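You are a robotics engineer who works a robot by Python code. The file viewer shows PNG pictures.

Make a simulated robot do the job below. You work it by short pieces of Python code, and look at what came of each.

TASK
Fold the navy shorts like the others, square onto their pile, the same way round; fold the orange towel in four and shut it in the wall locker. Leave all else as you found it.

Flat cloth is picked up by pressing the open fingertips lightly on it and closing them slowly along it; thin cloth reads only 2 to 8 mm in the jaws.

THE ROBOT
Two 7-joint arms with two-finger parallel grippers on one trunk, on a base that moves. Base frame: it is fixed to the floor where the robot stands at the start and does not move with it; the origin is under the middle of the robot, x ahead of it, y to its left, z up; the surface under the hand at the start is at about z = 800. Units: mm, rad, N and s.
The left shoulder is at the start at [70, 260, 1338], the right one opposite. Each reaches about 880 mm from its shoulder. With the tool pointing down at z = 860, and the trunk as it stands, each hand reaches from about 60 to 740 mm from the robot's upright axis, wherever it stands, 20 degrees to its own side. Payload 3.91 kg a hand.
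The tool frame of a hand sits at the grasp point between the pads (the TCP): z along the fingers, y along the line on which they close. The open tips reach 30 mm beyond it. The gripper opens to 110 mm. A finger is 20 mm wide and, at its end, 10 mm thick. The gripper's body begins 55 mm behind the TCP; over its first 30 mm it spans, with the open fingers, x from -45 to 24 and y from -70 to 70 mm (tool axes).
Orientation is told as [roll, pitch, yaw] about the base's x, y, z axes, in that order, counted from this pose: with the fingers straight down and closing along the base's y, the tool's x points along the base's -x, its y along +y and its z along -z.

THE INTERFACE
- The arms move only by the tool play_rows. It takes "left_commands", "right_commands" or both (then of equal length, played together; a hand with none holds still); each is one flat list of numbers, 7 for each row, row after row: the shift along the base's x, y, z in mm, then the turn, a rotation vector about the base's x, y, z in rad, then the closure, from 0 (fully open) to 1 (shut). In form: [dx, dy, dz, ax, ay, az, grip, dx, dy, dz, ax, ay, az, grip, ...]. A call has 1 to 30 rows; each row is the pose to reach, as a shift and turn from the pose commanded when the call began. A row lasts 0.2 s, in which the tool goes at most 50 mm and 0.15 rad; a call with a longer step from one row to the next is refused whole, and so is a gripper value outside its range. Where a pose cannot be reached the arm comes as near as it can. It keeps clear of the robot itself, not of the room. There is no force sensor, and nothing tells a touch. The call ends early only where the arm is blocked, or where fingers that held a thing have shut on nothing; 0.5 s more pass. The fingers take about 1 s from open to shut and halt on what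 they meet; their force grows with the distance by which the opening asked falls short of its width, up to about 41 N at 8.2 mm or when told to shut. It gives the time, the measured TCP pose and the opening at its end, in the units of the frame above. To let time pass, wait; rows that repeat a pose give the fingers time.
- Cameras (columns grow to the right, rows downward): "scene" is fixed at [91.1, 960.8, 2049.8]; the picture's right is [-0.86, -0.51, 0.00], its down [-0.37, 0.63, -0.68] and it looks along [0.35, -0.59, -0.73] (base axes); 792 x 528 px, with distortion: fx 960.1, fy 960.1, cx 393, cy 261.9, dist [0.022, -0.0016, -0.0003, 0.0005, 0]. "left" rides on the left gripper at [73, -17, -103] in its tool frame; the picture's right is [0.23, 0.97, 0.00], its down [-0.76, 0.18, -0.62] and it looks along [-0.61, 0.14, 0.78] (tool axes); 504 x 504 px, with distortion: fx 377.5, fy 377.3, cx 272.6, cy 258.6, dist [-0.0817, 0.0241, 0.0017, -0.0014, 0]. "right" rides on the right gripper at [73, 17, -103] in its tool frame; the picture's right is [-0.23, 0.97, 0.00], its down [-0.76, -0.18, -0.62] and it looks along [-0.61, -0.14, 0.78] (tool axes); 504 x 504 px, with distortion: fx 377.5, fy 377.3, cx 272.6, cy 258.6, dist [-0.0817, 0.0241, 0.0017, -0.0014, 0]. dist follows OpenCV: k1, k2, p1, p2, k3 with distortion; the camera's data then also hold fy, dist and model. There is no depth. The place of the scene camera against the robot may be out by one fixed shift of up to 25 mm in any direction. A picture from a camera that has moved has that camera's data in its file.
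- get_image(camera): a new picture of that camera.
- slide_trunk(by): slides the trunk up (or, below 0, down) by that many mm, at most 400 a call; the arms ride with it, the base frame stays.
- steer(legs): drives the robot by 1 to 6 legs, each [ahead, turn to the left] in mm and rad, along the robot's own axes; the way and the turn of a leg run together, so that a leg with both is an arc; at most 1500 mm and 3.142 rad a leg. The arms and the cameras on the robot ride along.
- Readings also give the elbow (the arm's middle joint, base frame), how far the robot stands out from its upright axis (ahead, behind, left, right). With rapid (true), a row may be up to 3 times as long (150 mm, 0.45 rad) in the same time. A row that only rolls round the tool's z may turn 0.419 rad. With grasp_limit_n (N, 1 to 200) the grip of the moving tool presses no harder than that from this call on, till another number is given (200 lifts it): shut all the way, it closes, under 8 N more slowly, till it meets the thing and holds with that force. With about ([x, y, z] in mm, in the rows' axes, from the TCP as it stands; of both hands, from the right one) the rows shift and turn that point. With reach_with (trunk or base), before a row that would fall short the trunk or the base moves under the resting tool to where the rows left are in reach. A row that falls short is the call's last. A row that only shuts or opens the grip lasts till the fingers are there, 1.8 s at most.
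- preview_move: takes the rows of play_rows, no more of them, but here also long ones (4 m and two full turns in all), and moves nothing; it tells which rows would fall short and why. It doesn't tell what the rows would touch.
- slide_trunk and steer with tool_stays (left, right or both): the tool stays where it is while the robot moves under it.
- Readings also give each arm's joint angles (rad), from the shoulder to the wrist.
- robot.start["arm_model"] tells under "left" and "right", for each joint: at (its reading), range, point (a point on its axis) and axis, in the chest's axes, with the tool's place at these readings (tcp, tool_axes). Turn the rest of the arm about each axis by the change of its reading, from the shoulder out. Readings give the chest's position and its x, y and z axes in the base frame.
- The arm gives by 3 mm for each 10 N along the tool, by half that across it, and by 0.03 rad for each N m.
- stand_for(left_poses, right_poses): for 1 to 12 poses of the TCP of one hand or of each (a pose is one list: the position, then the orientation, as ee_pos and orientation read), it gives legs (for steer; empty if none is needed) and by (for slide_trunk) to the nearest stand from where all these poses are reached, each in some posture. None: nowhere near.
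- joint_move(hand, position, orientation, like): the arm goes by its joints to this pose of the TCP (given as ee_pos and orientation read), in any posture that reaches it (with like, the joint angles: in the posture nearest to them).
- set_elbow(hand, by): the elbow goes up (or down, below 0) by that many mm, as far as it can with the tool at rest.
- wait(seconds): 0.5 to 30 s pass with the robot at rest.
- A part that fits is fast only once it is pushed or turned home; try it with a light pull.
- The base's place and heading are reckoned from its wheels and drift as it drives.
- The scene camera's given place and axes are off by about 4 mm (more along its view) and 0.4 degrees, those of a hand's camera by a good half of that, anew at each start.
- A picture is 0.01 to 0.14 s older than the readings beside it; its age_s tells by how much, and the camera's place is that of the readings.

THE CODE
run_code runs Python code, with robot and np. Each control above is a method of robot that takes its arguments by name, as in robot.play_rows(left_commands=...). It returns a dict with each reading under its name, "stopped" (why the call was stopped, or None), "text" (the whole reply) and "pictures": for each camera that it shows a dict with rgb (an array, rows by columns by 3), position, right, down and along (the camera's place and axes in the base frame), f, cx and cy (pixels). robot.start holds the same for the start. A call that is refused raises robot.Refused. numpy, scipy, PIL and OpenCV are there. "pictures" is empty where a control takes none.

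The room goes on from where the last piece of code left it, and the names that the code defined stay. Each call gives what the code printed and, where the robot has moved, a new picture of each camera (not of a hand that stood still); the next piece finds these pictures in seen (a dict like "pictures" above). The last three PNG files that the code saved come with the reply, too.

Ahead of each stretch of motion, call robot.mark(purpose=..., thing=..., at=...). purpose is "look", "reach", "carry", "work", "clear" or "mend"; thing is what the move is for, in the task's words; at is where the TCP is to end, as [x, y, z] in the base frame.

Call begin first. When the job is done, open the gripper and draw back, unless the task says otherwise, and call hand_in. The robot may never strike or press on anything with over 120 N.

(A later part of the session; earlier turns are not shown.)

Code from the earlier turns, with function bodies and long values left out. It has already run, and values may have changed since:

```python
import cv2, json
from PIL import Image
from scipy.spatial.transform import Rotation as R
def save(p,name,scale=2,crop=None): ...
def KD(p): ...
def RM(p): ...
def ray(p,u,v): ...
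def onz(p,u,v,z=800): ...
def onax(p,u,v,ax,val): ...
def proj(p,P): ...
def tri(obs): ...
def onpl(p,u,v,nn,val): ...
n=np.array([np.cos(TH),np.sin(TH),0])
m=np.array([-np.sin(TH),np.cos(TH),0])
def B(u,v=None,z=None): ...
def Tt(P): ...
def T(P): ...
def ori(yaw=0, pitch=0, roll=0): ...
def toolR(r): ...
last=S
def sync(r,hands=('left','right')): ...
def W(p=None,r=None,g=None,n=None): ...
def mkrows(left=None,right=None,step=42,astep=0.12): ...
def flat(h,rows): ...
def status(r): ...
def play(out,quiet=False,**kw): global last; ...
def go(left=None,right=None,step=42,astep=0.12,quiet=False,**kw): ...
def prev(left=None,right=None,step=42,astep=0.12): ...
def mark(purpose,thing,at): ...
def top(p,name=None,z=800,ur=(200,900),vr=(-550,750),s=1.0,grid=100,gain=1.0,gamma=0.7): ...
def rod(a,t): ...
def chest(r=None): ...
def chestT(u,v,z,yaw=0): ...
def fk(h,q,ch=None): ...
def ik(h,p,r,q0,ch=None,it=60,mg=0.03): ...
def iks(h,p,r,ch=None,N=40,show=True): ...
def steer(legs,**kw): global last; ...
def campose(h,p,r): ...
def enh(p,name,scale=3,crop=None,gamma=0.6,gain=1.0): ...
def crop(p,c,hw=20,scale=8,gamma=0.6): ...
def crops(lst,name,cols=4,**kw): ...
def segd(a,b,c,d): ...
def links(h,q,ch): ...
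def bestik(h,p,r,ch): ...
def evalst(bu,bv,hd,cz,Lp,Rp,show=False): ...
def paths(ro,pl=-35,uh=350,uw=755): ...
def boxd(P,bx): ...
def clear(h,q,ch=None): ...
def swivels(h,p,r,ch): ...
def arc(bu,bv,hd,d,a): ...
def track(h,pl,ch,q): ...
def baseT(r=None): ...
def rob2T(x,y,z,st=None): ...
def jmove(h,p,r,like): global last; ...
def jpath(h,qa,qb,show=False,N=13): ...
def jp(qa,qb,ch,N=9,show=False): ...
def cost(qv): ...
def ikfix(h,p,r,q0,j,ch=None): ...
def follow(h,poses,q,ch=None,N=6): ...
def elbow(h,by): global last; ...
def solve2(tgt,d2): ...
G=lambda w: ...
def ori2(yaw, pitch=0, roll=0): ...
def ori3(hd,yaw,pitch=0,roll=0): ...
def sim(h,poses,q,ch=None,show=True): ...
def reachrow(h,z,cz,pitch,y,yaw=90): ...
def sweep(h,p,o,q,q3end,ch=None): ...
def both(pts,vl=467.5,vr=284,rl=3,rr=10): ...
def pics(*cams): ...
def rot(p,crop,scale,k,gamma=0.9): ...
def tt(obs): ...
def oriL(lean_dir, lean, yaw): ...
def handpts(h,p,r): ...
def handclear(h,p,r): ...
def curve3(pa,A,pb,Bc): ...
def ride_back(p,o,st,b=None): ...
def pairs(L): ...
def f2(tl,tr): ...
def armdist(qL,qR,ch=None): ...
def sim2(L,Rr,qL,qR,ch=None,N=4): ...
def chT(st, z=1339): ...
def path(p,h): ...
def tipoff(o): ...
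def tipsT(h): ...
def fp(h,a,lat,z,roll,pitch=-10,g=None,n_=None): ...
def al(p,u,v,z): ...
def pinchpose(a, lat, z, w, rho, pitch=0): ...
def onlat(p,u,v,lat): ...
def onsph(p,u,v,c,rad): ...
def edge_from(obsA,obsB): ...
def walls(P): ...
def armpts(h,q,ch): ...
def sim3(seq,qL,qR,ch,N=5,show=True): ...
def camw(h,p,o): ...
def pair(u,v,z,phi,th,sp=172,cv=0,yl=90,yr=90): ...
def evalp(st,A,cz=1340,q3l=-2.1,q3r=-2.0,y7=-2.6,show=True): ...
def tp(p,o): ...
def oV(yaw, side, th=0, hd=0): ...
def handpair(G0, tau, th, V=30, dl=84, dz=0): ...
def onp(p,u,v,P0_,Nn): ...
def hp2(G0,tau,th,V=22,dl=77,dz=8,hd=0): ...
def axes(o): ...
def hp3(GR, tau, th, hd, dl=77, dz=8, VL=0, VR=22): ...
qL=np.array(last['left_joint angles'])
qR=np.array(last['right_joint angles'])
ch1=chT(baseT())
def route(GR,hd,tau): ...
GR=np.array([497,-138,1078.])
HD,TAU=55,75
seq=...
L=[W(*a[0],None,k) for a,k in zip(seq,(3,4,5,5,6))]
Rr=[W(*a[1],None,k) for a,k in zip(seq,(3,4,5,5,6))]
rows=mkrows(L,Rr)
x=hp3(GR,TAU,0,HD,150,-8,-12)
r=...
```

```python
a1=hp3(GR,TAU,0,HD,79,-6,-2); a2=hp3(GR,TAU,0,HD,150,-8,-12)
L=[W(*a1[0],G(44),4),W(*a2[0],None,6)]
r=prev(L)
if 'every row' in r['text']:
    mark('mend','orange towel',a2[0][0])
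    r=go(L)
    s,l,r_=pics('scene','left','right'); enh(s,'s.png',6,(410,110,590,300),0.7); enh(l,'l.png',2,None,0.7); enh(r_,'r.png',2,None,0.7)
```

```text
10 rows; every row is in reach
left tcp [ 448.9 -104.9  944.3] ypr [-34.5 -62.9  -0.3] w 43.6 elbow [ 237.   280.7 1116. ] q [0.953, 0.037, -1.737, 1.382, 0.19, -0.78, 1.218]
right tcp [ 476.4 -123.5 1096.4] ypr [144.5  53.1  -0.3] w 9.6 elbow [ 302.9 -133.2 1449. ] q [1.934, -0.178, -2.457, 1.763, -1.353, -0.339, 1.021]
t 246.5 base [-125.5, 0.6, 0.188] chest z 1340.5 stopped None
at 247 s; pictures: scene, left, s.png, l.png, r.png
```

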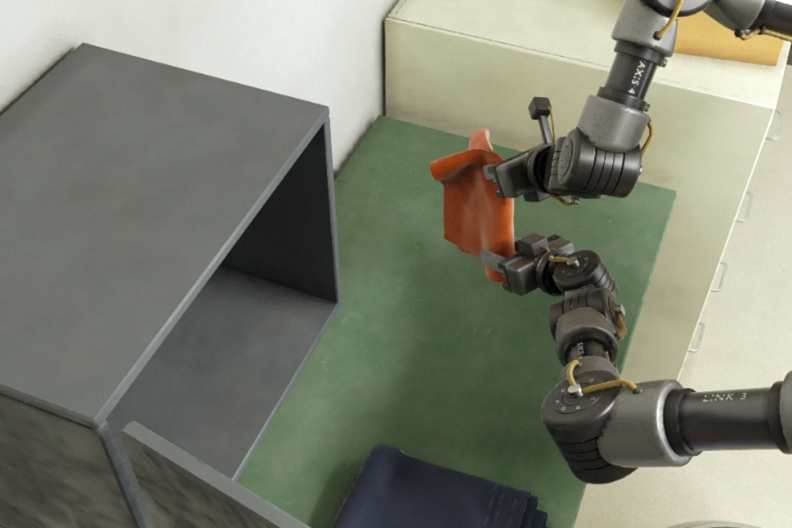

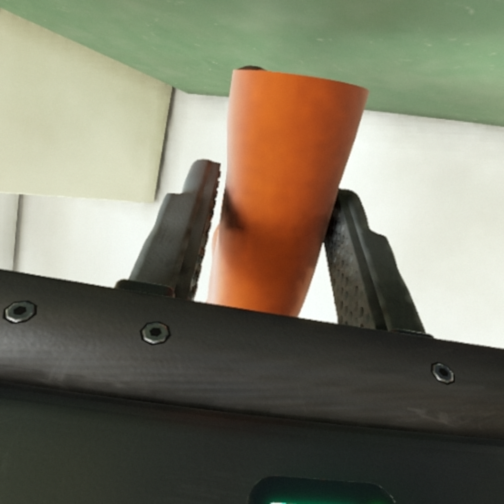

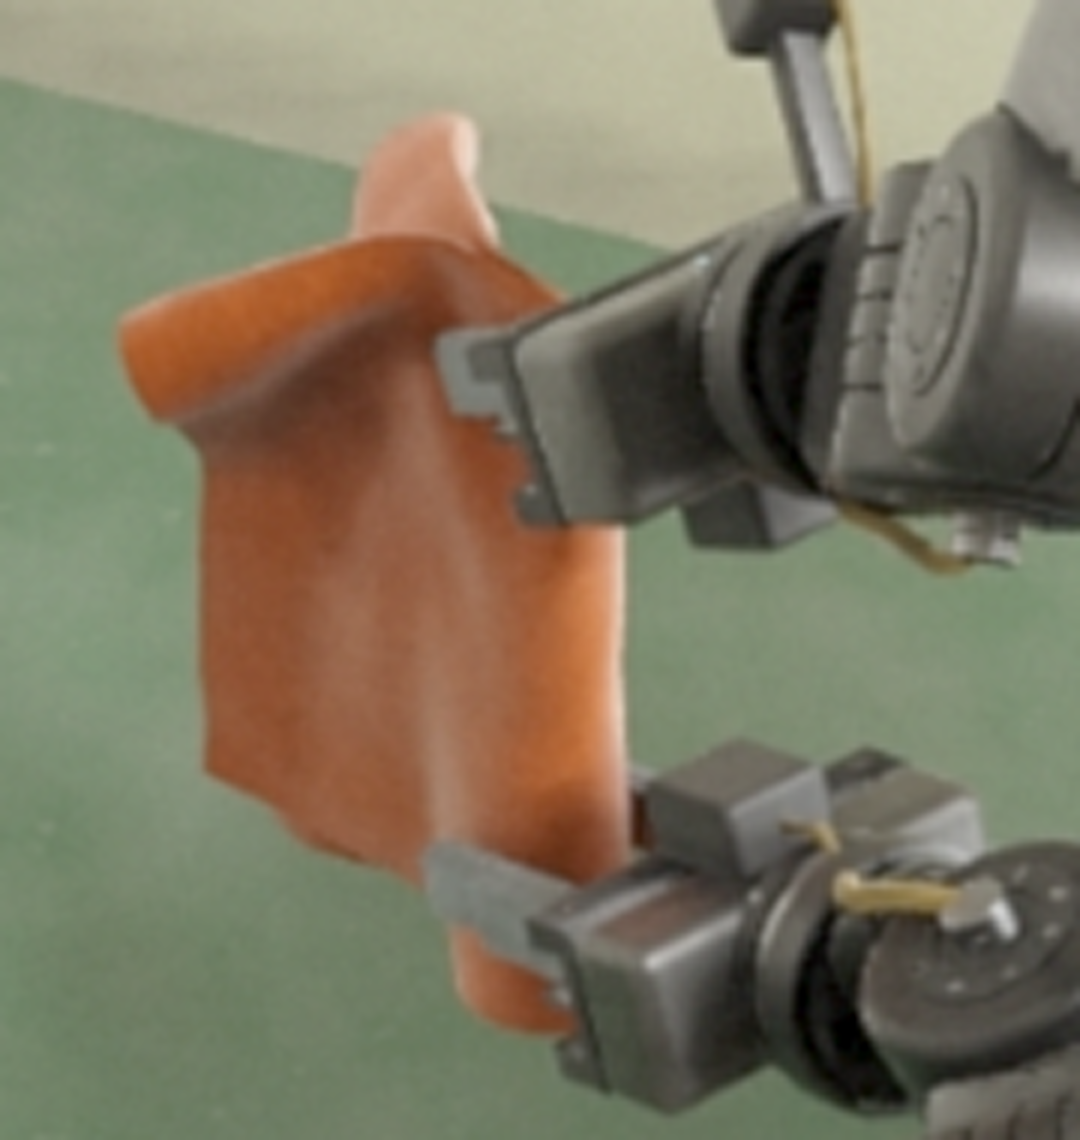

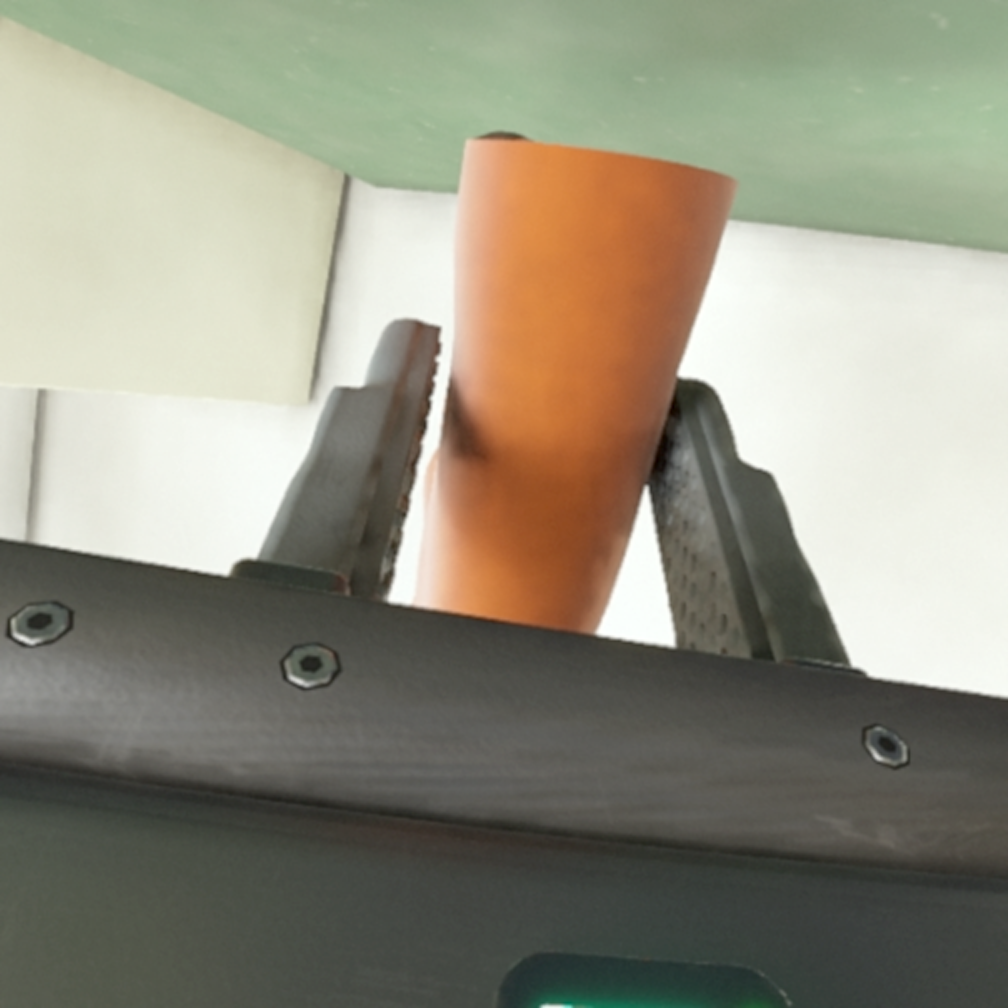

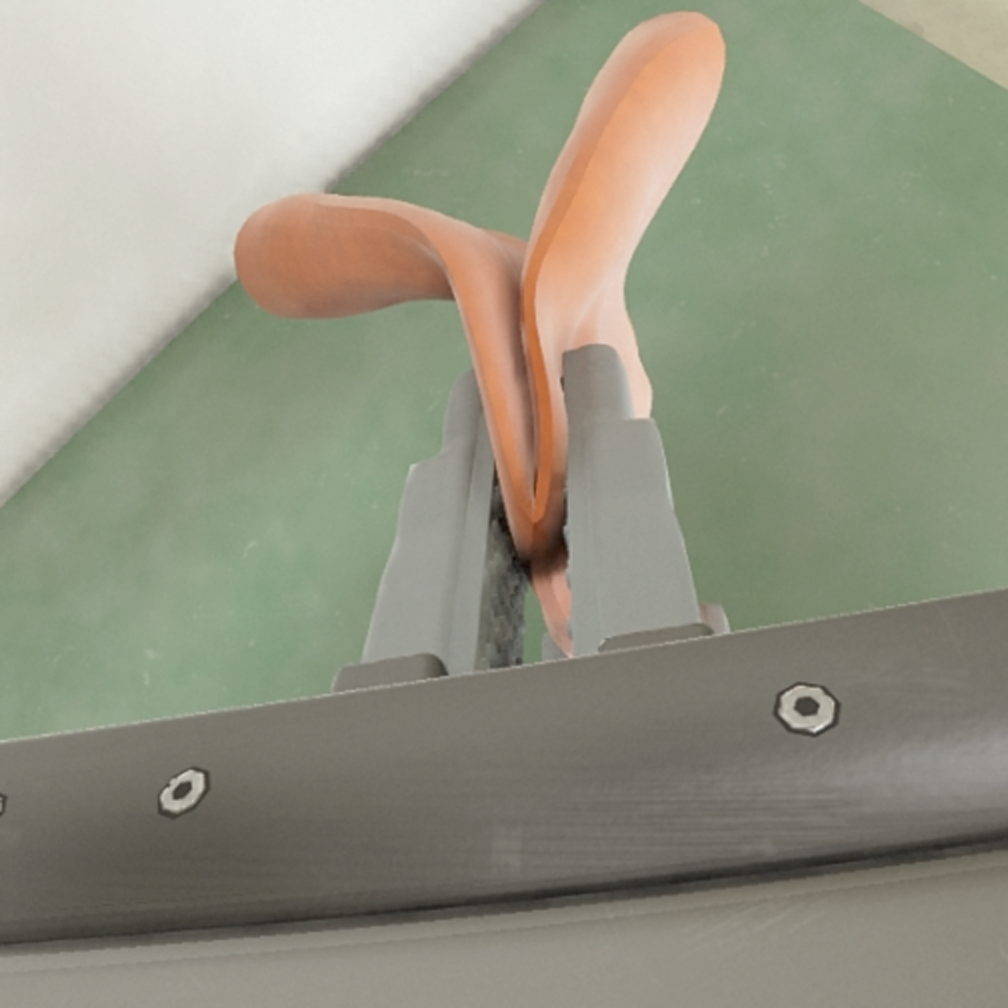

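```python
ex,ey,ez=axes(oV(-90,-TAU,0,HD)); tR=tipsT('right'); tL=tipsT('left'); print(ex,ey,ez)
def sh(X): X=np.array(X)-tR; return np.round([X@ex,X@ez,X@ey],1)
print('left tips',sh(tL))
# scene offset from the visible O-side fingertips
for nm,P_,uv in (('L',tL+27*ey,(481.5,254.5)),('R',tR+10*ey,(484,171))): print(nm,proj(s,B(P_)[None]),uv)
dpx=np.array([0,0.])
def onsheet(p,u,v,k,d=(0,0)): return sh(onp(p,u+d[0],v+d[1],tR+k*ey,ey))
dd=proj(s,B(tL+27*ey)[None])[0]-np.array([481.5,254.5]); print(dd)
for nm,uv in (('L1 corner',(444,238)),('end apex',(503,282)),('rear edge at finger',(514.5,252)),('rear edge mid',(514,215)),('side',(487,275))):
    print(nm,[onsheet(s,*uv,k,dd).tolist() for k in (-10,0,10,20)])
print('lcam end',[sh(onp(l,300,72,tR+k*ex,ex)).tolist() for k in (185,195,205)])
print('tri',sh(Tt(tri([(l,367,89),(s,490+dd[0],278+dd[1])])[0])))
```

```text
[-0.21201215  0.14845251 -0.96592583] [ 5.73576436e-01  8.19152044e-01 -2.49800181e-16] [ 0.79124012 -0.55403229 -0.25881905]
left tips [150.6   8.8  -0.3]
L [[488.09294998 255.94159045]] (481.5, 254.5)
R [[491.96721476 172.293318  ]] (484, 171)
[6.59294998 1.44159045]
L1 corner [[218.1, 180.0, -10.0], [205.4, 163.2, -0.0], [192.6, 146.4, 10.0], [179.9, 129.6, 20.0]]
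end apex [[223.7, 8.9, -10.0], [210.8, -5.6, -0.0], [198.0, -20.0, 10.0], [185.2, -34.5, 20.0]]
rear edge at finger [[143.7, -30.1, -10.0], [131.9, -44.1, -0.0], [120.2, -58.0, 10.0], [108.5, -72.0, 20.0]]
rear edge mid [[71.5, -36.5, -10.0], [60.7, -50.4, -0.0], [49.9, -64.2, 10.0], [39.2, -78.1, 20.0]]
side [[233.4, 54.3, -10.0], [220.4, 39.2, -0.0], [207.4, 24.1, 10.0], [194.5, 9.1, 20.0]]
lcam end [[185.0, -454.0, -54.4], [195.0, -98.5, -14.0], [205.0, 257.0, 26.4]]
tri [197.3   1.2  20.6]
at 247 s; pictures: none, as the robot has not moved
```

```python
DL,DZ,VL=152,-3,-12
a=hp3(GR,TAU,0,HD,DL,DZ,VL)
mark('work','orange towel',a[0][0])
r=go([W(*a[0],G(20),3),W(*a[0],1.0,2),W(n=1)],quiet=True); print(r['left_width'])
qL=np.array(last['left_joint angles']); qR=np.array(last['right_joint angles'])
seq=[hp3((465,-128,1045),52,0,40,DL,DZ,VL),hp3((420,-112,1005),26,0,20,DL,DZ,VL),hp3((365,-95,975),0,0,0,DL,DZ,VL)]
_=sim3(seq,qL,qR,ch1,N=3)
L=[W(*a[0],None,5) for a in seq]; Rr=[W(*a[1],None,5) for a in seq]
rows=mkrows(L,Rr); print([round(np.linalg.norm(Tt(a[0])+tipoff(a[1])-Tt(b[0])-tipoff(b[1]))) for a,b in zip(rows['left'],rows['right'])])
r=prev(L,Rr)
if 'every row' in r['text'] and 5<last['left_width']<18:
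    mark('mend','orange towel',seq[-1][1][0])
    r=go(L,Rr)
    s,l,r_=pics('scene','left','right'); enh(s,'s.png',6,(460,250,640,430),0.7)
```

```text
9.0
 L [394. -43. 946.] [ 1.01  0.18 -1.44  1.64 -0.77 -0.74  1.56] e 0 [ 258.  335. 1141.] wall 268 door 357
 R [ 455. -117. 1071.] [ 1.92 -0.02 -2.3   1.67 -1.25 -0.01  0.96] e 0 [ 322. -190. 1449.] wall 332 arms 150
 L [371.  22. 965.] [ 1.22  0.11 -1.44  1.54 -1.39 -0.37  1.63] e 0 [ 296.  310. 1214.] wall 234 door 359
 R [ 419. -110. 1035.] [ 1.82  0.23 -2.16  1.69 -1.09  0.15  1.12] e 0 [ 331. -284. 1414.] wall 343 arms 148
 L [ 365.   51. 1001.] [ 1.6  -0.15 -1.92  1.41 -1.43  0.07  1.51] e 0 [ 312.  211. 1339.] wall 238 door 401
 R [ 365. -106. 1003.] [ 1.63  0.59 -2.02  1.94 -0.78 -0.01  1.34] e 0 [ 300. -410. 1346.] wall 409 arms 148
[152, 152, 152, 152, 152, 152, 152, 152, 153, 152, 151, 150, 150, 151, 152]
15 rows; every row is in reach
left tcp [ 364.2   50.9 1001.4] ypr [-89.7  11.9   0.2] w 8.8 elbow [ 301.6  203.6 1354. ] q [1.642, -0.183, -2.009, 1.386, -1.347, 0.138, 1.518]
right tcp [ 364.7 -105.4 1003.3] ypr [ 90.4 -22.1  -0. ] w 9.6 elbow [ 291.2 -407.4 1348. ] q [1.634, 0.586, -2.03, 1.906, -0.777, 0.012, 1.309]
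t 253.1 base [-125.5, 0.6, 0.188] chest z 1341.1 stopped None
at 255 s; pictures: scene, right, left, s.png
```

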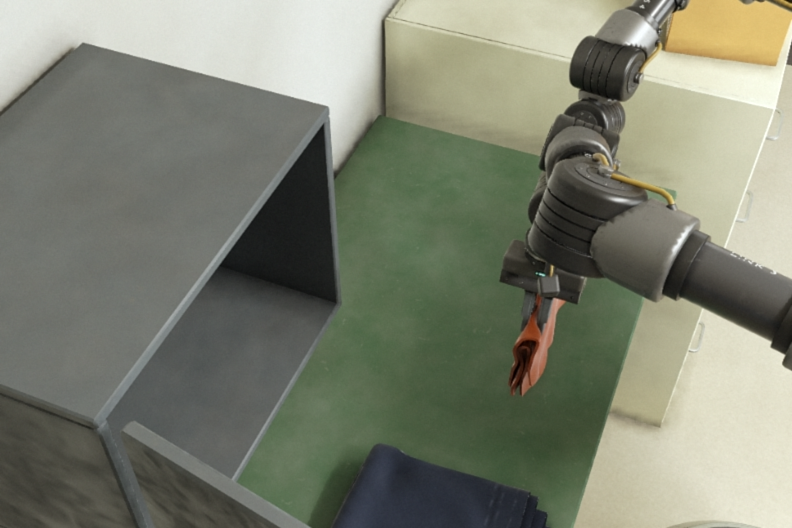

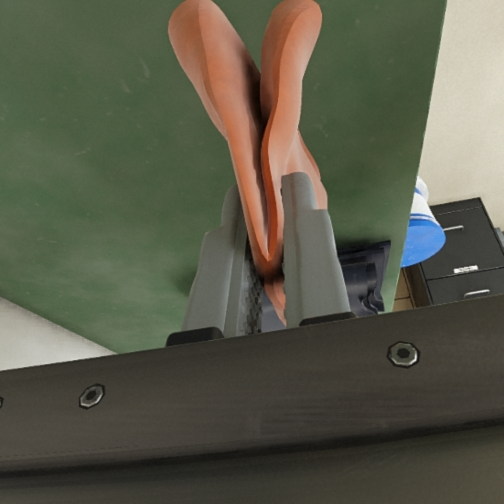

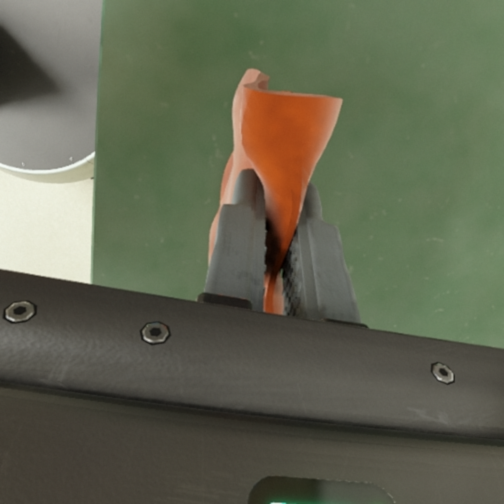

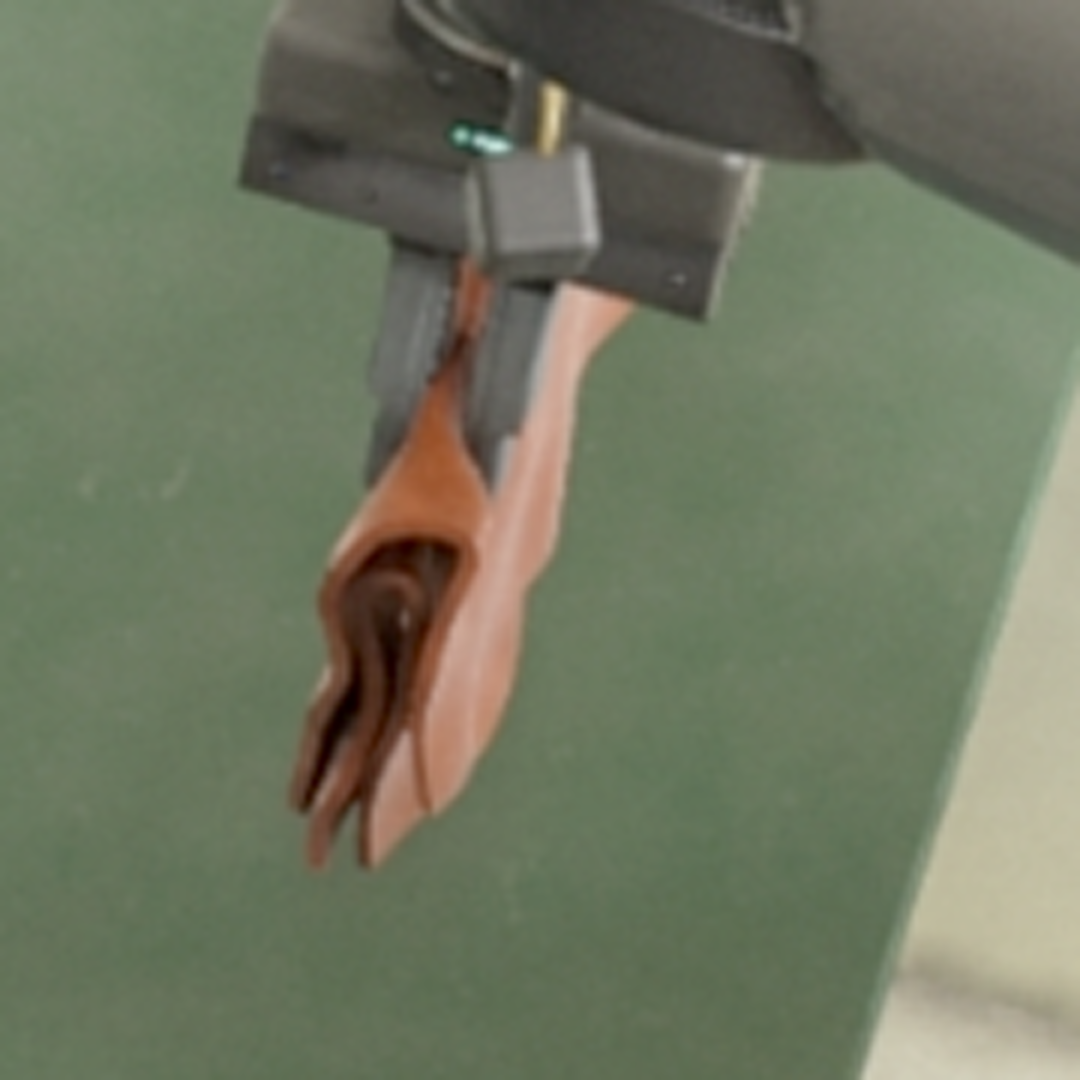

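```python
oLm=R.from_euler('xyz',last['left_orientation']); pLm=np.array(last['left_ee_pos']); Rm=toolR(oLm)
im=np.array(Image.open('s.png').convert('RGB'))
def P6(X,d):
    q=proj(s,np.atleast_2d(X))-d; return [(int(round((a+.5-460)*6)),int(round((b+.5-250)*6))) for a,b in q]
# offset from the rail's lower front corners (tool x=24,y=+-70,z=-55)
cor=np.array([pLm+Rm@np.array([24,y,-55.]) for y in (70,-70)]); print(P6(cor,np.zeros(2)))
obs=np.array([(240,187),(708,322)])/6+[459.5,249.5]; d=(proj(s,cor)-obs).mean(0); print(d,proj(s,cor)-obs)
c0=np.array(l['position']); rt,dn,al_=[np.array(l[k]) for k in ('right','down','along')]
for p in P6(c0,d): cv2.circle(im,p,5,(255,0,0),-1)
for p in P6(cor,d): cv2.circle(im,p,4,(0,255,0),-1)
for back,col in (((0,-28),(255,255,0)),((10,-18),(0,255,255))):
    C=[c0+a*rt+b*dn+c*al_ for a in (-13,13) for b in (-13,13) for c in back]
    pts=P6(np.array(C),d)
    for i in range(8):
        for j in range(i):
            if bin(i^j).count('1')==1: cv2.line(im,pts[i],pts[j],col,1)
    X=(np.array(C)-pLm)@Rm; print(back,X.min(0).round(),X.max(0).round())
Image.fromarray(im[0:500,200:800]).resize((1200,1000)).save('t.png')
```

```text
[(208, 186), (805, 361)]
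[5.41904838 3.17041311] [[-5.2758829  -0.19485329]
 [16.11397966  6.53567951]]
(0, -28) [  60.  -37. -133.] [102.  -3. -95.]
(10, -18) [  54.  -35. -125.] [ 96.  -1. -87.]
at 255 s; pictures: t.png
```

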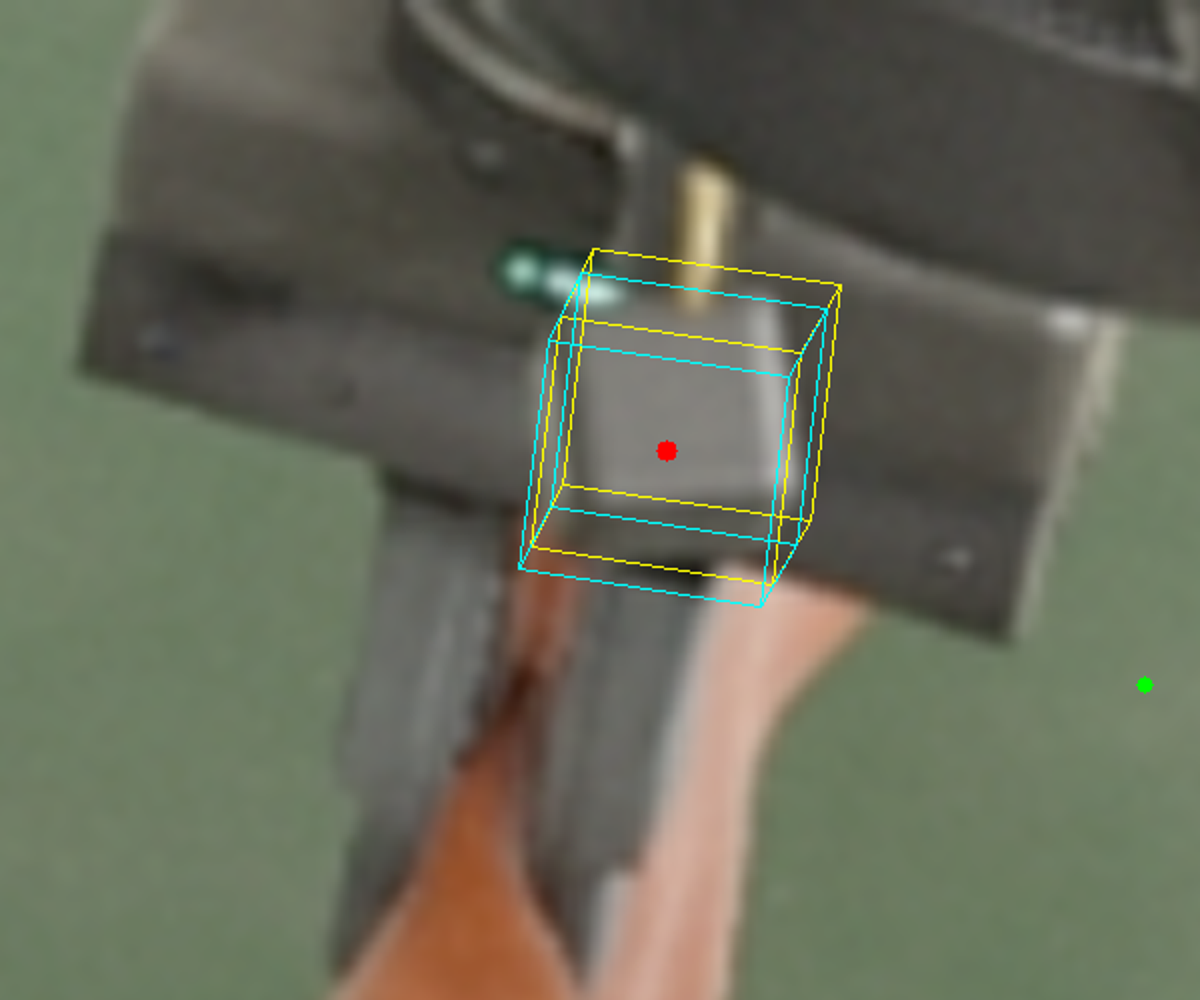

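```python
def cur(u,v,z,phi,th,VR=16,VLl=-16,sp=150):
    a=np.radians(phi); lat=np.array([-np.sin(a),np.cos(a),0]); c=np.array([u,v,z],float)
    oL=oV(-90,-VLl,th,phi); oR=oV(90,VR,th,phi)
    ez_=axes(oV(-90,0,th,phi))[2]
    return (tp(c+sp/2*lat+1.5*ez_,oL),oL),(tp(c-sp/2*lat-1.5*ez_,oR),oR)
def camw(h,p,o):
    c=campose(h,B(p),o); return np.array([Tt(c['position']+a*c['right']+b*c['down']+k*c['along']) for a in (-12.5,12.5) for b in (-12.5,12.5) for k in (1,-26)])
A=cur(711,468,1296,-8,72,sp=144); cl,cr=camw('left',*A[0]),camw('right',*A[1])
print(np.round(cl[np.argsort(-cl[:,1])[:5]]),np.round(cr[np.argsort(cr[:,1])[:5]]))
def evalp(st,A,cz=1340,q3l=-2.0,q3r=-2.05,show=True):
    ch=chT(st,cz); out=[]
    for h,(p,o),q0 in zip(('left','right'),A,([1.9,0.3,q3l,1.2,-0.4,-0.1,0.5],[1.9,-0.1,q3r,1.1,-1.0,-0.5,1.5])):
        q,a,b=ik(h,B(p),o,q0,ch,it=150); out.append((q,a+200*b))
    wl=walls(armpts('left',out[0][0],ch)); wr=walls(armpts('right',out[1][0],ch))
    el=fk('left',out[0][0],ch)[2][3]; e=Tt(el); a=np.array([560,650.]); b=np.array([175,708.]); tt_=np.clip((e[:2]-a)@(b-a)/((b-a)@(b-a)),0,1); de=np.linalg.norm(e[:2]-a-tt_*(b-a))
    if show: print(st,'L',np.round(out[0][0],2),round(out[0][1]),'R',np.round(out[1][0],2),round(out[1][1]),'arms',armdist(out[0][0],out[1][0],ch),'walls',min(wl),min(wr),'door',clear('left',out[0][0],ch)[1],round(de))
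    return out
for st in [(0,45,26),(0,55,32),(20,60,30),(-30,70,30),(-20,50,36)]:
    evalp(st,A); print('   low',end=' '); evalp(st,cur(638,460,1187,-8,56))
```

```text
[[ 569.  618. 1337.]
 [ 562.  614. 1314.]
 [ 592.  605. 1333.]
 [ 586.  600. 1310.]
 [ 558.  597. 1344.]] [[ 572.  276. 1321.]
 [ 563.  283. 1298.]
 [ 556.  293. 1331.]
 [ 591.  295. 1320.]
 [ 548.  299. 1309.]]
(0, 45, 26) L [ 1.87  0.36 -2.03  1.24 -0.28 -0.37  0.47] 0 R [ 1.94 -0.35 -2.06  0.88 -1.26 -0.61  1.62] 0 arms 138 walls 97 103 door 134 136
   low (0, 45, 26) L [ 1.87  0.43 -2.1   1.47 -0.48 -0.4   0.54] 0 R [ 1.84 -0.3  -1.93  1.11 -1.4  -0.57  1.88] 0 arms 144 walls 117 119 door 120 120
(0, 55, 32) L [ 1.84  0.18 -2.    1.08 -0.27 -0.29  0.47] 0 R [ 1.97 -0.17 -2.04  1.12 -1.4  -0.67  1.79] 0 arms 138 walls 97 103 door 134 156
   low (0, 55, 32) L [ 1.84  0.26 -2.07  1.34 -0.47 -0.34  0.54] 0 R [ 1.92 -0.18 -2.06  1.35 -1.43 -0.49  2.11] 0 arms 144 walls 117 119 door 131 136
(20, 60, 30) L [ 1.88  0.29 -2.01  1.27 -0.29 -0.39  0.49] 0 R [ 1.98 -0.23 -2.03  1.14 -1.44 -0.66  1.84] 0 arms 138 walls 97 103 door 128 128
   low (20, 60, 30) L [ 1.87  0.35 -2.07  1.49 -0.49 -0.43  0.57] 0 R [ 1.96 -0.25 -2.08  1.38 -1.43 -0.45  2.17] 0 arms 144 walls 117 119 door 112 112
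(-30, 70, 30) L [ 1.82  0.13 -2.01  0.97 -0.29 -0.26  0.48] 0 R [ 1.96 -0.16 -2.08  1.07 -1.28 -0.66  1.69] 0 arms 138 walls 97 103 door 134 163
   low (-30, 70, 30) L [ 1.83  0.22 -2.07  1.26 -0.48 -0.32  0.55] 0 R [ 1.86 -0.12 -1.96  1.28 -1.42 -0.6   1.95] 0 arms 144 walls 117 119 door 131 139
(-20, 50, 36) L [ 1.78 -0.02 -2.    0.76 -0.25 -0.12  0.43] 0 R [ 1.97 -0.08 -2.07  1.15 -1.4  -0.69  1.79] 0 arms 138 walls 97 103 door 134 206
   low (-20, 50, 36) L [ 1.8   0.1  -2.06  1.11 -0.44 -0.22  0.49] 0 R [ 1.92 -0.08 -2.08  1.38 -1.43 -0.51  2.11] 0 arms 144 walls 117 119 door 131 174
at 255 s; pictures: none, as the robot has not moved
```

```python
b0=baseT(); st2=arc(*b0,110,30); print(st2)
qL=np.array(last['left_joint angles']); qR=np.array(last['right_joint angles'])
pA=rob2T(520,-10,1075); A1=cur(*pA,-8,12,20,-14,151)
qa,qb,w=sim3([A1],qL,qR,ch1)
for s_ in np.linspace(0,1,5):
    stx=arc(*b0,110*s_,30*s_); c=chT(stx); print(np.round(stx),min(walls(armpts('left',qa,c))),min(walls(armpts('right',qb,c))),clear('left',qa,c)[1],np.round(rob2T(520,-10,1075,stx)))
ch2=chT(st2)
seq=[cur(455,390,1190,8,38,18,-15,150),cur(500,468,1300,-8,68,16,-16,146),cur(600,473,1300,-8,72,16,-16,144),cur(711,473,1296,-8,72,16,-16,144),cur(690,470,1240,-8,66,16,-16,147),cur(640,465,1187,-8,55,16,-16,151),cur(520,455,1260,-8,55,16,-16,160)]
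qa2,qb2,w=sim3(seq,qa,qb,ch2)
```

```text
(np.float64(-20.361034508925854), np.float64(51.36290138736206), np.float64(32.46371851906254))
 L [ 400.   99. 1102.] [ 1.87 -0.02 -1.94  1.7  -1.39  0.03  1.53] e 0 [ 305.  260. 1438.] wall 255 door 424
 R [ 378.  -53. 1104.] [ 1.85  0.44 -1.94  2.1  -0.94 -0.18  1.76] e 0 [ 311. -357. 1426.] wall 413 arms 149
[-124.   19.    2.] 258 413 424 [ 396.   31. 1075.]
[-97.  22.  10.] 216 337 369 [ 417.  102. 1075.]
[-70.  28.  17.] 181 263 316 [ 429.  175. 1075.]
[-44.  38.  25.] 176 194 267 [ 431.  249. 1075.]
[-20.  51.  32.] 195 140 223 [ 424.  322. 1075.]
 L [ 429.  454. 1212.] [ 2.04  0.23 -1.92  1.94 -1.26 -0.36  1.35] e 0 [ 157.  543. 1500.] wall 207 door 169
 R [ 448.  304. 1214.] [ 2.14  0.03 -1.93  2.08 -1.29 -0.33  2.36] e 0 [ 448.   60. 1534.] wall 148 arms 146
 L [ 484.  536. 1310.] [ 1.93  0.65 -1.82  1.89 -0.57 -0.6   0.53] e 0 [  48.  645. 1445.] wall 224 door 116
 R [ 461.  391. 1311.] [ 2.35 -0.37 -2.12  1.64 -1.44 -0.2   2.38] e 42 [ 310.  146. 1569.] wall 201 arms 141
 L [ 583.  540. 1308.] [ 1.83  0.45 -1.82  1.52 -0.38 -0.51  0.38] e 0 [ 119.  611. 1422.] wall 147 door 108
 R [ 560.  398. 1309.] [ 2.17 -0.37 -2.26  1.35 -1.44 -0.37  2.18] e 3 [ 344.  165. 1518.] wall 163 arms 139
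 L [ 694.  540. 1304.] [ 1.75  0.13 -1.83  0.89 -0.32 -0.23  0.29] e 0 [ 209.  527. 1398.] wall 97 door 116
 R [ 671.  398. 1305.] [ 2.07 -0.27 -2.4   1.09 -1.18 -0.39  1.89] e 0 [ 391.  151. 1489.] wall 103 arms 138
 L [ 674.  538. 1251.] [ 1.72  0.16 -1.86  0.99 -0.38 -0.27  0.3 ] e 0 [ 202.  539. 1386.] wall 105 door 129
 R [ 651.  393. 1252.] [ 2.02 -0.26 -2.36  1.17 -1.2  -0.39  1.98] e 0 [ 401.  150. 1475.] wall 111 arms 139
 L [ 627.  535. 1203.] [ 1.74  0.22 -1.88  1.17 -0.56 -0.3   0.36] e 0 [ 186.  557. 1392.] wall 117 door 126
 R [ 604.  386. 1204.] [ 2.   -0.22 -2.26  1.31 -1.24 -0.34  2.1 ] e 0 [ 410.  144. 1473.] wall 112 arms 142
 L [ 508.  529. 1276.] [ 1.93  0.5  -1.82  1.72 -0.79 -0.44  0.59] e 0 [  94.  618. 1454.] wall 141 door 116
 R [ 483.  371. 1277.] [ 2.26 -0.32 -2.09  1.6  -1.43 -0.15  2.4 ] e 0 [ 341.  146. 1549.] wall 134 arms 147
at 255 s; pictures: none, as the robot has not moved
```

```python
for d_a in ((110,30),(95,31)):
    st2=arc(*b0,*d_a); ch2=chT(st2); print(st2)
    seq=[cur(475,385,1190,12,34,18,-15,150),cur(525,445,1295,0,56,16,-16,147),cur(605,470,1302,-7,68,16,-16,144),cur(711,473,1296,-8,72,16,-16,144),cur(640,465,1187,-8,55,16,-16,151),cur(540,440,1265,-3,50,16,-16,160)]
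    qa2,qb2,w=sim3(seq,qa,qb,ch2)
```

```text
(np.float64(-20.361034508925854), np.float64(51.36290138736206), np.float64(32.46371851906254))
 L [ 446.  448. 1213.] [ 2.04  0.15 -1.92  1.8  -1.29 -0.24  1.35] e 0 [ 176.  518. 1502.] wall 202 door 191
 R [ 476.  299. 1215.] [ 2.1   0.18 -1.92  2.04 -1.19 -0.3   2.11] e 0 [ 481.   18. 1522.] wall 141 arms 146
 L [ 502.  510. 1310.] [ 2.07  0.4  -1.88  1.76 -0.93 -0.48  0.9 ] e 0 [ 110.  584. 1503.] wall 183 door 144
 R [ 500.  363. 1312.] [ 2.26 -0.17 -1.99  1.69 -1.43 -0.27  2.24] e 0 [ 379.  106. 1564.] wall 157 arms 141
 L [ 588.  536. 1312.] [ 1.91  0.39 -1.9   1.48 -0.46 -0.45  0.49] e 0 [ 130.  594. 1449.] wall 133 door 117
 R [ 567.  394. 1313.] [ 2.17 -0.31 -2.19  1.35 -1.43 -0.37  2.12] e 0 [ 362.  151. 1524.] wall 149 arms 138
 L [ 694.  540. 1304.] [ 1.77  0.12 -1.91  0.9  -0.29 -0.21  0.36] e 0 [ 210.  524. 1406.] wall 97 door 120
 R [ 671.  398. 1305.] [ 2.05 -0.26 -2.35  1.08 -1.2  -0.43  1.86] e 0 [ 397.  148. 1486.] wall 103 arms 138
 L [ 627.  535. 1203.] [ 1.77  0.21 -1.96  1.17 -0.52 -0.27  0.42] e 0 [ 188.  553. 1403.] wall 111 door 126
 R [ 604.  386. 1204.] [ 1.98 -0.21 -2.22  1.3  -1.27 -0.37  2.08] e 0 [ 416.  141. 1468.] wall 112 arms 139
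 L [ 523.  513. 1283.] [ 2.01  0.36 -1.88  1.62 -0.91 -0.37  0.76] e 0 [ 129.  578. 1486.] wall 142 door 127
 R [ 512.  353. 1285.] [ 2.21 -0.12 -2.    1.68 -1.41 -0.23  2.25] e 0 [ 400.  100. 1551.] wall 125 arms 147
(np.float64(-34.82559400056695), np.float64(47.67082867997436), np.float64(33.46371851906254))
 L [ 446.  448. 1213.] [ 2.03  0.11 -1.93  1.71 -1.26 -0.23  1.29] e 0 [ 163.  508. 1498.] wall 217 door 202
 R [ 476.  299. 1215.] [ 2.09  0.21 -1.93  2.01 -1.18 -0.3   2.07] e 0 [ 475.   11. 1518.] wall 151 arms 146
 L [ 502.  510. 1310.] [ 2.06  0.35 -1.9   1.67 -0.88 -0.44  0.85] e 0 [ 100.  572. 1502.] wall 183 door 147
 R [ 500.  363. 1312.] [ 2.24 -0.13 -2.    1.67 -1.43 -0.29  2.2 ] e 0 [ 376.  102. 1561.] wall 157 arms 141
 L [ 588.  536. 1312.] [ 1.9   0.33 -1.92  1.38 -0.43 -0.4   0.49] e 0 [ 124.  578. 1449.] wall 133 door 117
 R [ 567.  394. 1313.] [ 2.15 -0.27 -2.19  1.33 -1.42 -0.39  2.08] e 0 [ 359.  148. 1520.] wall 149 arms 138
 L [ 694.  540. 1304.] [ 1.75  0.02 -1.94  0.71 -0.28 -0.11  0.36] e 0 [ 208.  494. 1397.] wall 97 door 120
 R [ 671.  398. 1305.] [ 2.03 -0.23 -2.35  1.04 -1.18 -0.44  1.81] e 0 [ 392.  146. 1481.] wall 103 arms 138
 L [ 627.  535. 1203.] [ 1.76  0.14 -1.99  1.05 -0.5  -0.2   0.41] e 0 [ 183.  531. 1399.] wall 111 door 126
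 R [ 604.  386. 1204.] [ 1.96 -0.17 -2.21  1.27 -1.25 -0.38  2.03] e 0 [ 411.  138. 1463.] wall 112 arms 139
 L [ 523.  513. 1283.] [ 2.01  0.3  -1.9   1.54 -0.87 -0.33  0.72] e 0 [ 120.  563. 1486.] wall 142 door 127
 R [ 512.  353. 1285.] [ 2.19 -0.09 -2.    1.65 -1.41 -0.25  2.21] e 0 [ 397.   96. 1546.] wall 125 arms 147
at 255 s; pictures: none, as the robot has not moved
```

```python
L=[W(*A1[0],None,6)]; Rr=[W(*A1[1],None,6)]
r=prev(L,Rr)
if 'every row' in r['text']:
    mark('carry','orange towel',A1[0][0])
    r=go(L,Rr)
    if not r['stopped']:
        st2=arc(*baseT(),100,31)
        mark('carry','orange towel',rob2T(520,65,1102,st2))
        r=steer([[100,float(np.radians(31))]])
```

```text
6 rows; every row is in reach
left tcp [ 397.9  100.1 1102.1] ypr [-94.6  13.5  12.2] w 8.6 elbow [ 286.4  245.2 1468. ] q [1.958, -0.073, -2.096, 1.693, -1.222, 0.113, 1.557]
right tcp [ 376.7  -51.2 1104.9] ypr [ 86.4 -19.7 -13. ] w 9.4 elbow [ 302.8 -355.5 1427. ] q [1.852, 0.44, -1.946, 2.075, -0.927, -0.173, 1.738]
t 257.1 base [-125.5, 0.6, 0.188] chest z 1339.7 stopped None
left tcp [ 376.4  395.2 1102.1] ypr [-63.8  13.6  12.4] w 8.6 elbow [ 204.7  460.3 1468. ] q [1.962, -0.072, -2.098, 1.698, -1.222, 0.106, 1.55]
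right tcp [ 437.   254.9 1104.7] ypr [117.8 -19.6 -12.9] w 9.4 elbow [ 532.2  -44.3 1427. ] q [1.85, 0.438, -1.944, 2.073, -0.929, -0.173, 1.738]
t 259.9 base [-38.8, 44.3, 0.735] chest z 1339.7 stopped None
base T [-32.   49.4   0. ] 33.80450991271857
at 260 s; pictures: scene, right, left
```

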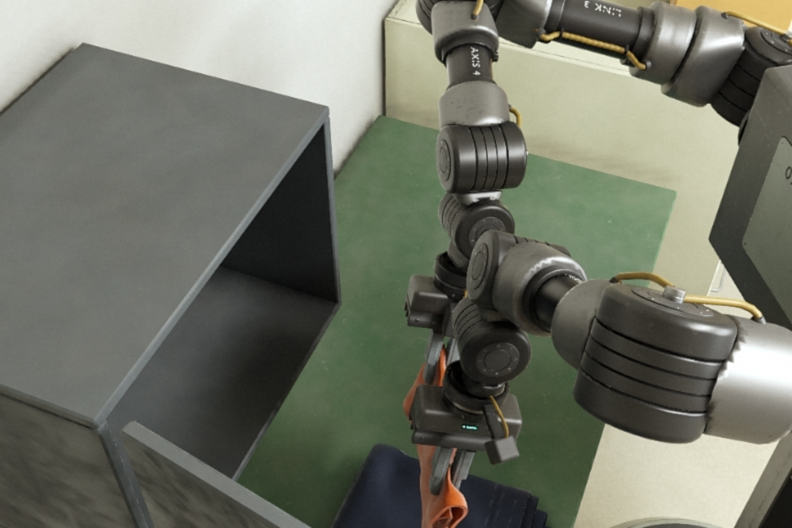

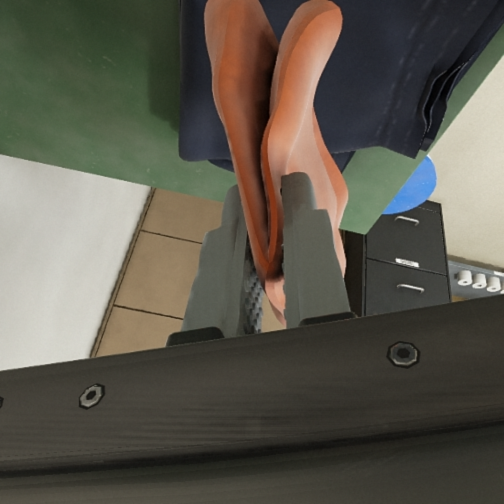

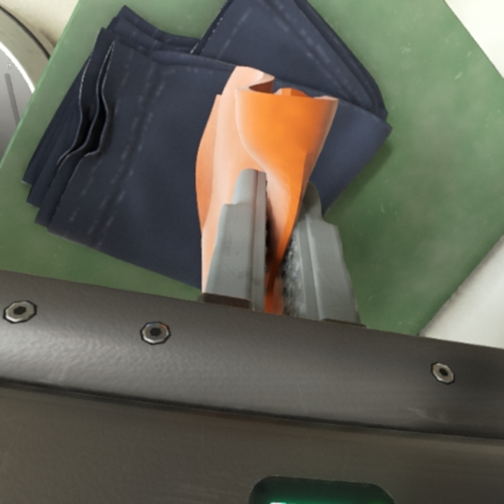

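```python
qL=np.array(last['left_joint angles']); qR=np.array(last['right_joint angles']); ch2=chT(baseT())
seq=[cur(468,378,1185,13,33,19,-15,150),cur(505,425,1270,4,50,17,-16,148)]
_=sim3(seq,qL,qR,ch2)
L=[W(*a[0],None,5) for a in seq]; Rr=[W(*a[1],None,5) for a in seq]
r=prev(L,Rr)
def rep():
    a=np.array(last['left_joint angles']); b=np.array(last['right_joint angles'])
    print('walls L',walls(armpts('left',a,None)),'R',walls(armpts('right',b,None)),'door',clear('left',a)[1],'tips',np.round(tipsT('left')),np.round(tipsT('right')))
if 'every row' in r['text']:
    mark('carry','orange towel',seq[-1][0][0])
    r=go(L,Rr); rep()
```

```text
L [ 438.  440. 1208.] [ 2.13  0.05 -2.08  1.76 -1.13 -0.14  1.39] e 0 [ 163.  482. 1529.] wall 212 door 226
 R [ 471.  292. 1210.] [ 2.09  0.25 -1.93  2.08 -1.16 -0.32  2.07] e 0 [ 484.    4. 1516.] wall 145 arms 147
 L [ 480.  489. 1288.] [ 2.19  0.23 -2.08  1.75 -0.91 -0.36  1.12] e 0 [ 114.  530. 1544.] wall 198 door 171
 R [ 488.  341. 1289.] [ 2.24 -0.02 -1.97  1.86 -1.37 -0.3   2.24] e 0 [ 406.   75. 1563.] wall 158 arms 142
10 rows; every row is in reach
left tcp [ 479.7  488.  1288.4] ypr [-73.3  10.5  50.7] w 8.4 elbow [ 114.2  526.  1545. ] q [2.19, 0.209, -2.082, 1.735, -0.922, -0.344, 1.131]
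right tcp [ 487.2  339.4 1289. ] ypr [107.2 -11.  -51.4] w 9.4 elbow [ 383.8   74.3 1583. ] q [2.314, -0.052, -2.079, 1.88, -1.244, -0.265, 2.265]
t 264.8 base [-38.8, 44.3, 0.735] chest z 1339.6 stopped None
walls L [253, 267, 196, 272, 461] R [177, 387, 190, 266, 454] door 172 tips [ 501.  498. 1270.] [ 509.  350. 1271.]
at 265 s; pictures: scene, right, left
```

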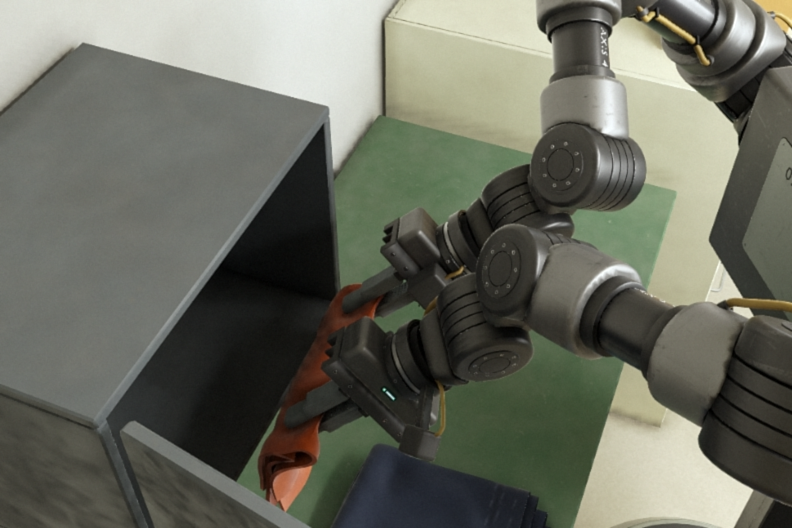

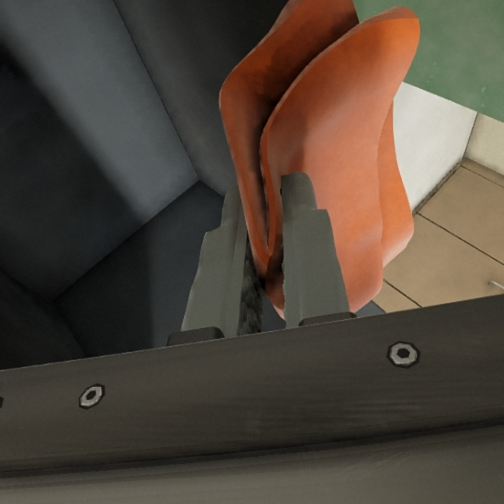

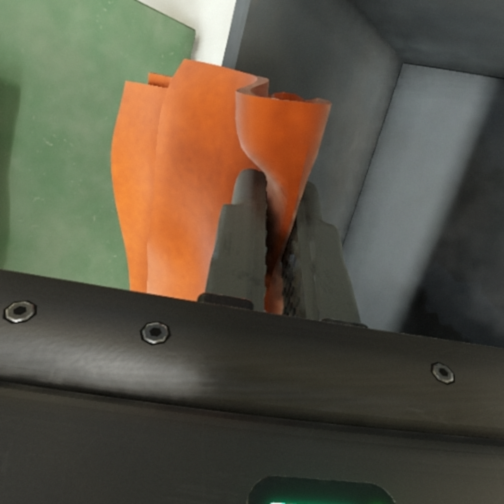

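```python
s,l,r_=pics('scene','left','right'); sE,lE,rE=s,l,r_
enh(l,'l.png',3,(170,0,504,340),0.5); enh(r_,'r.png',3,(0,0,420,380),0.45); enh(s,'s.png',5,(200,260,420,528),0.6)
print(tt([(l,402,64),(r_,199,180)]))
```

```text
([839.2, 640.5, 1175.4], [2.5, 2.5])
at 267 s; pictures: l.png, r.png, s.png
```

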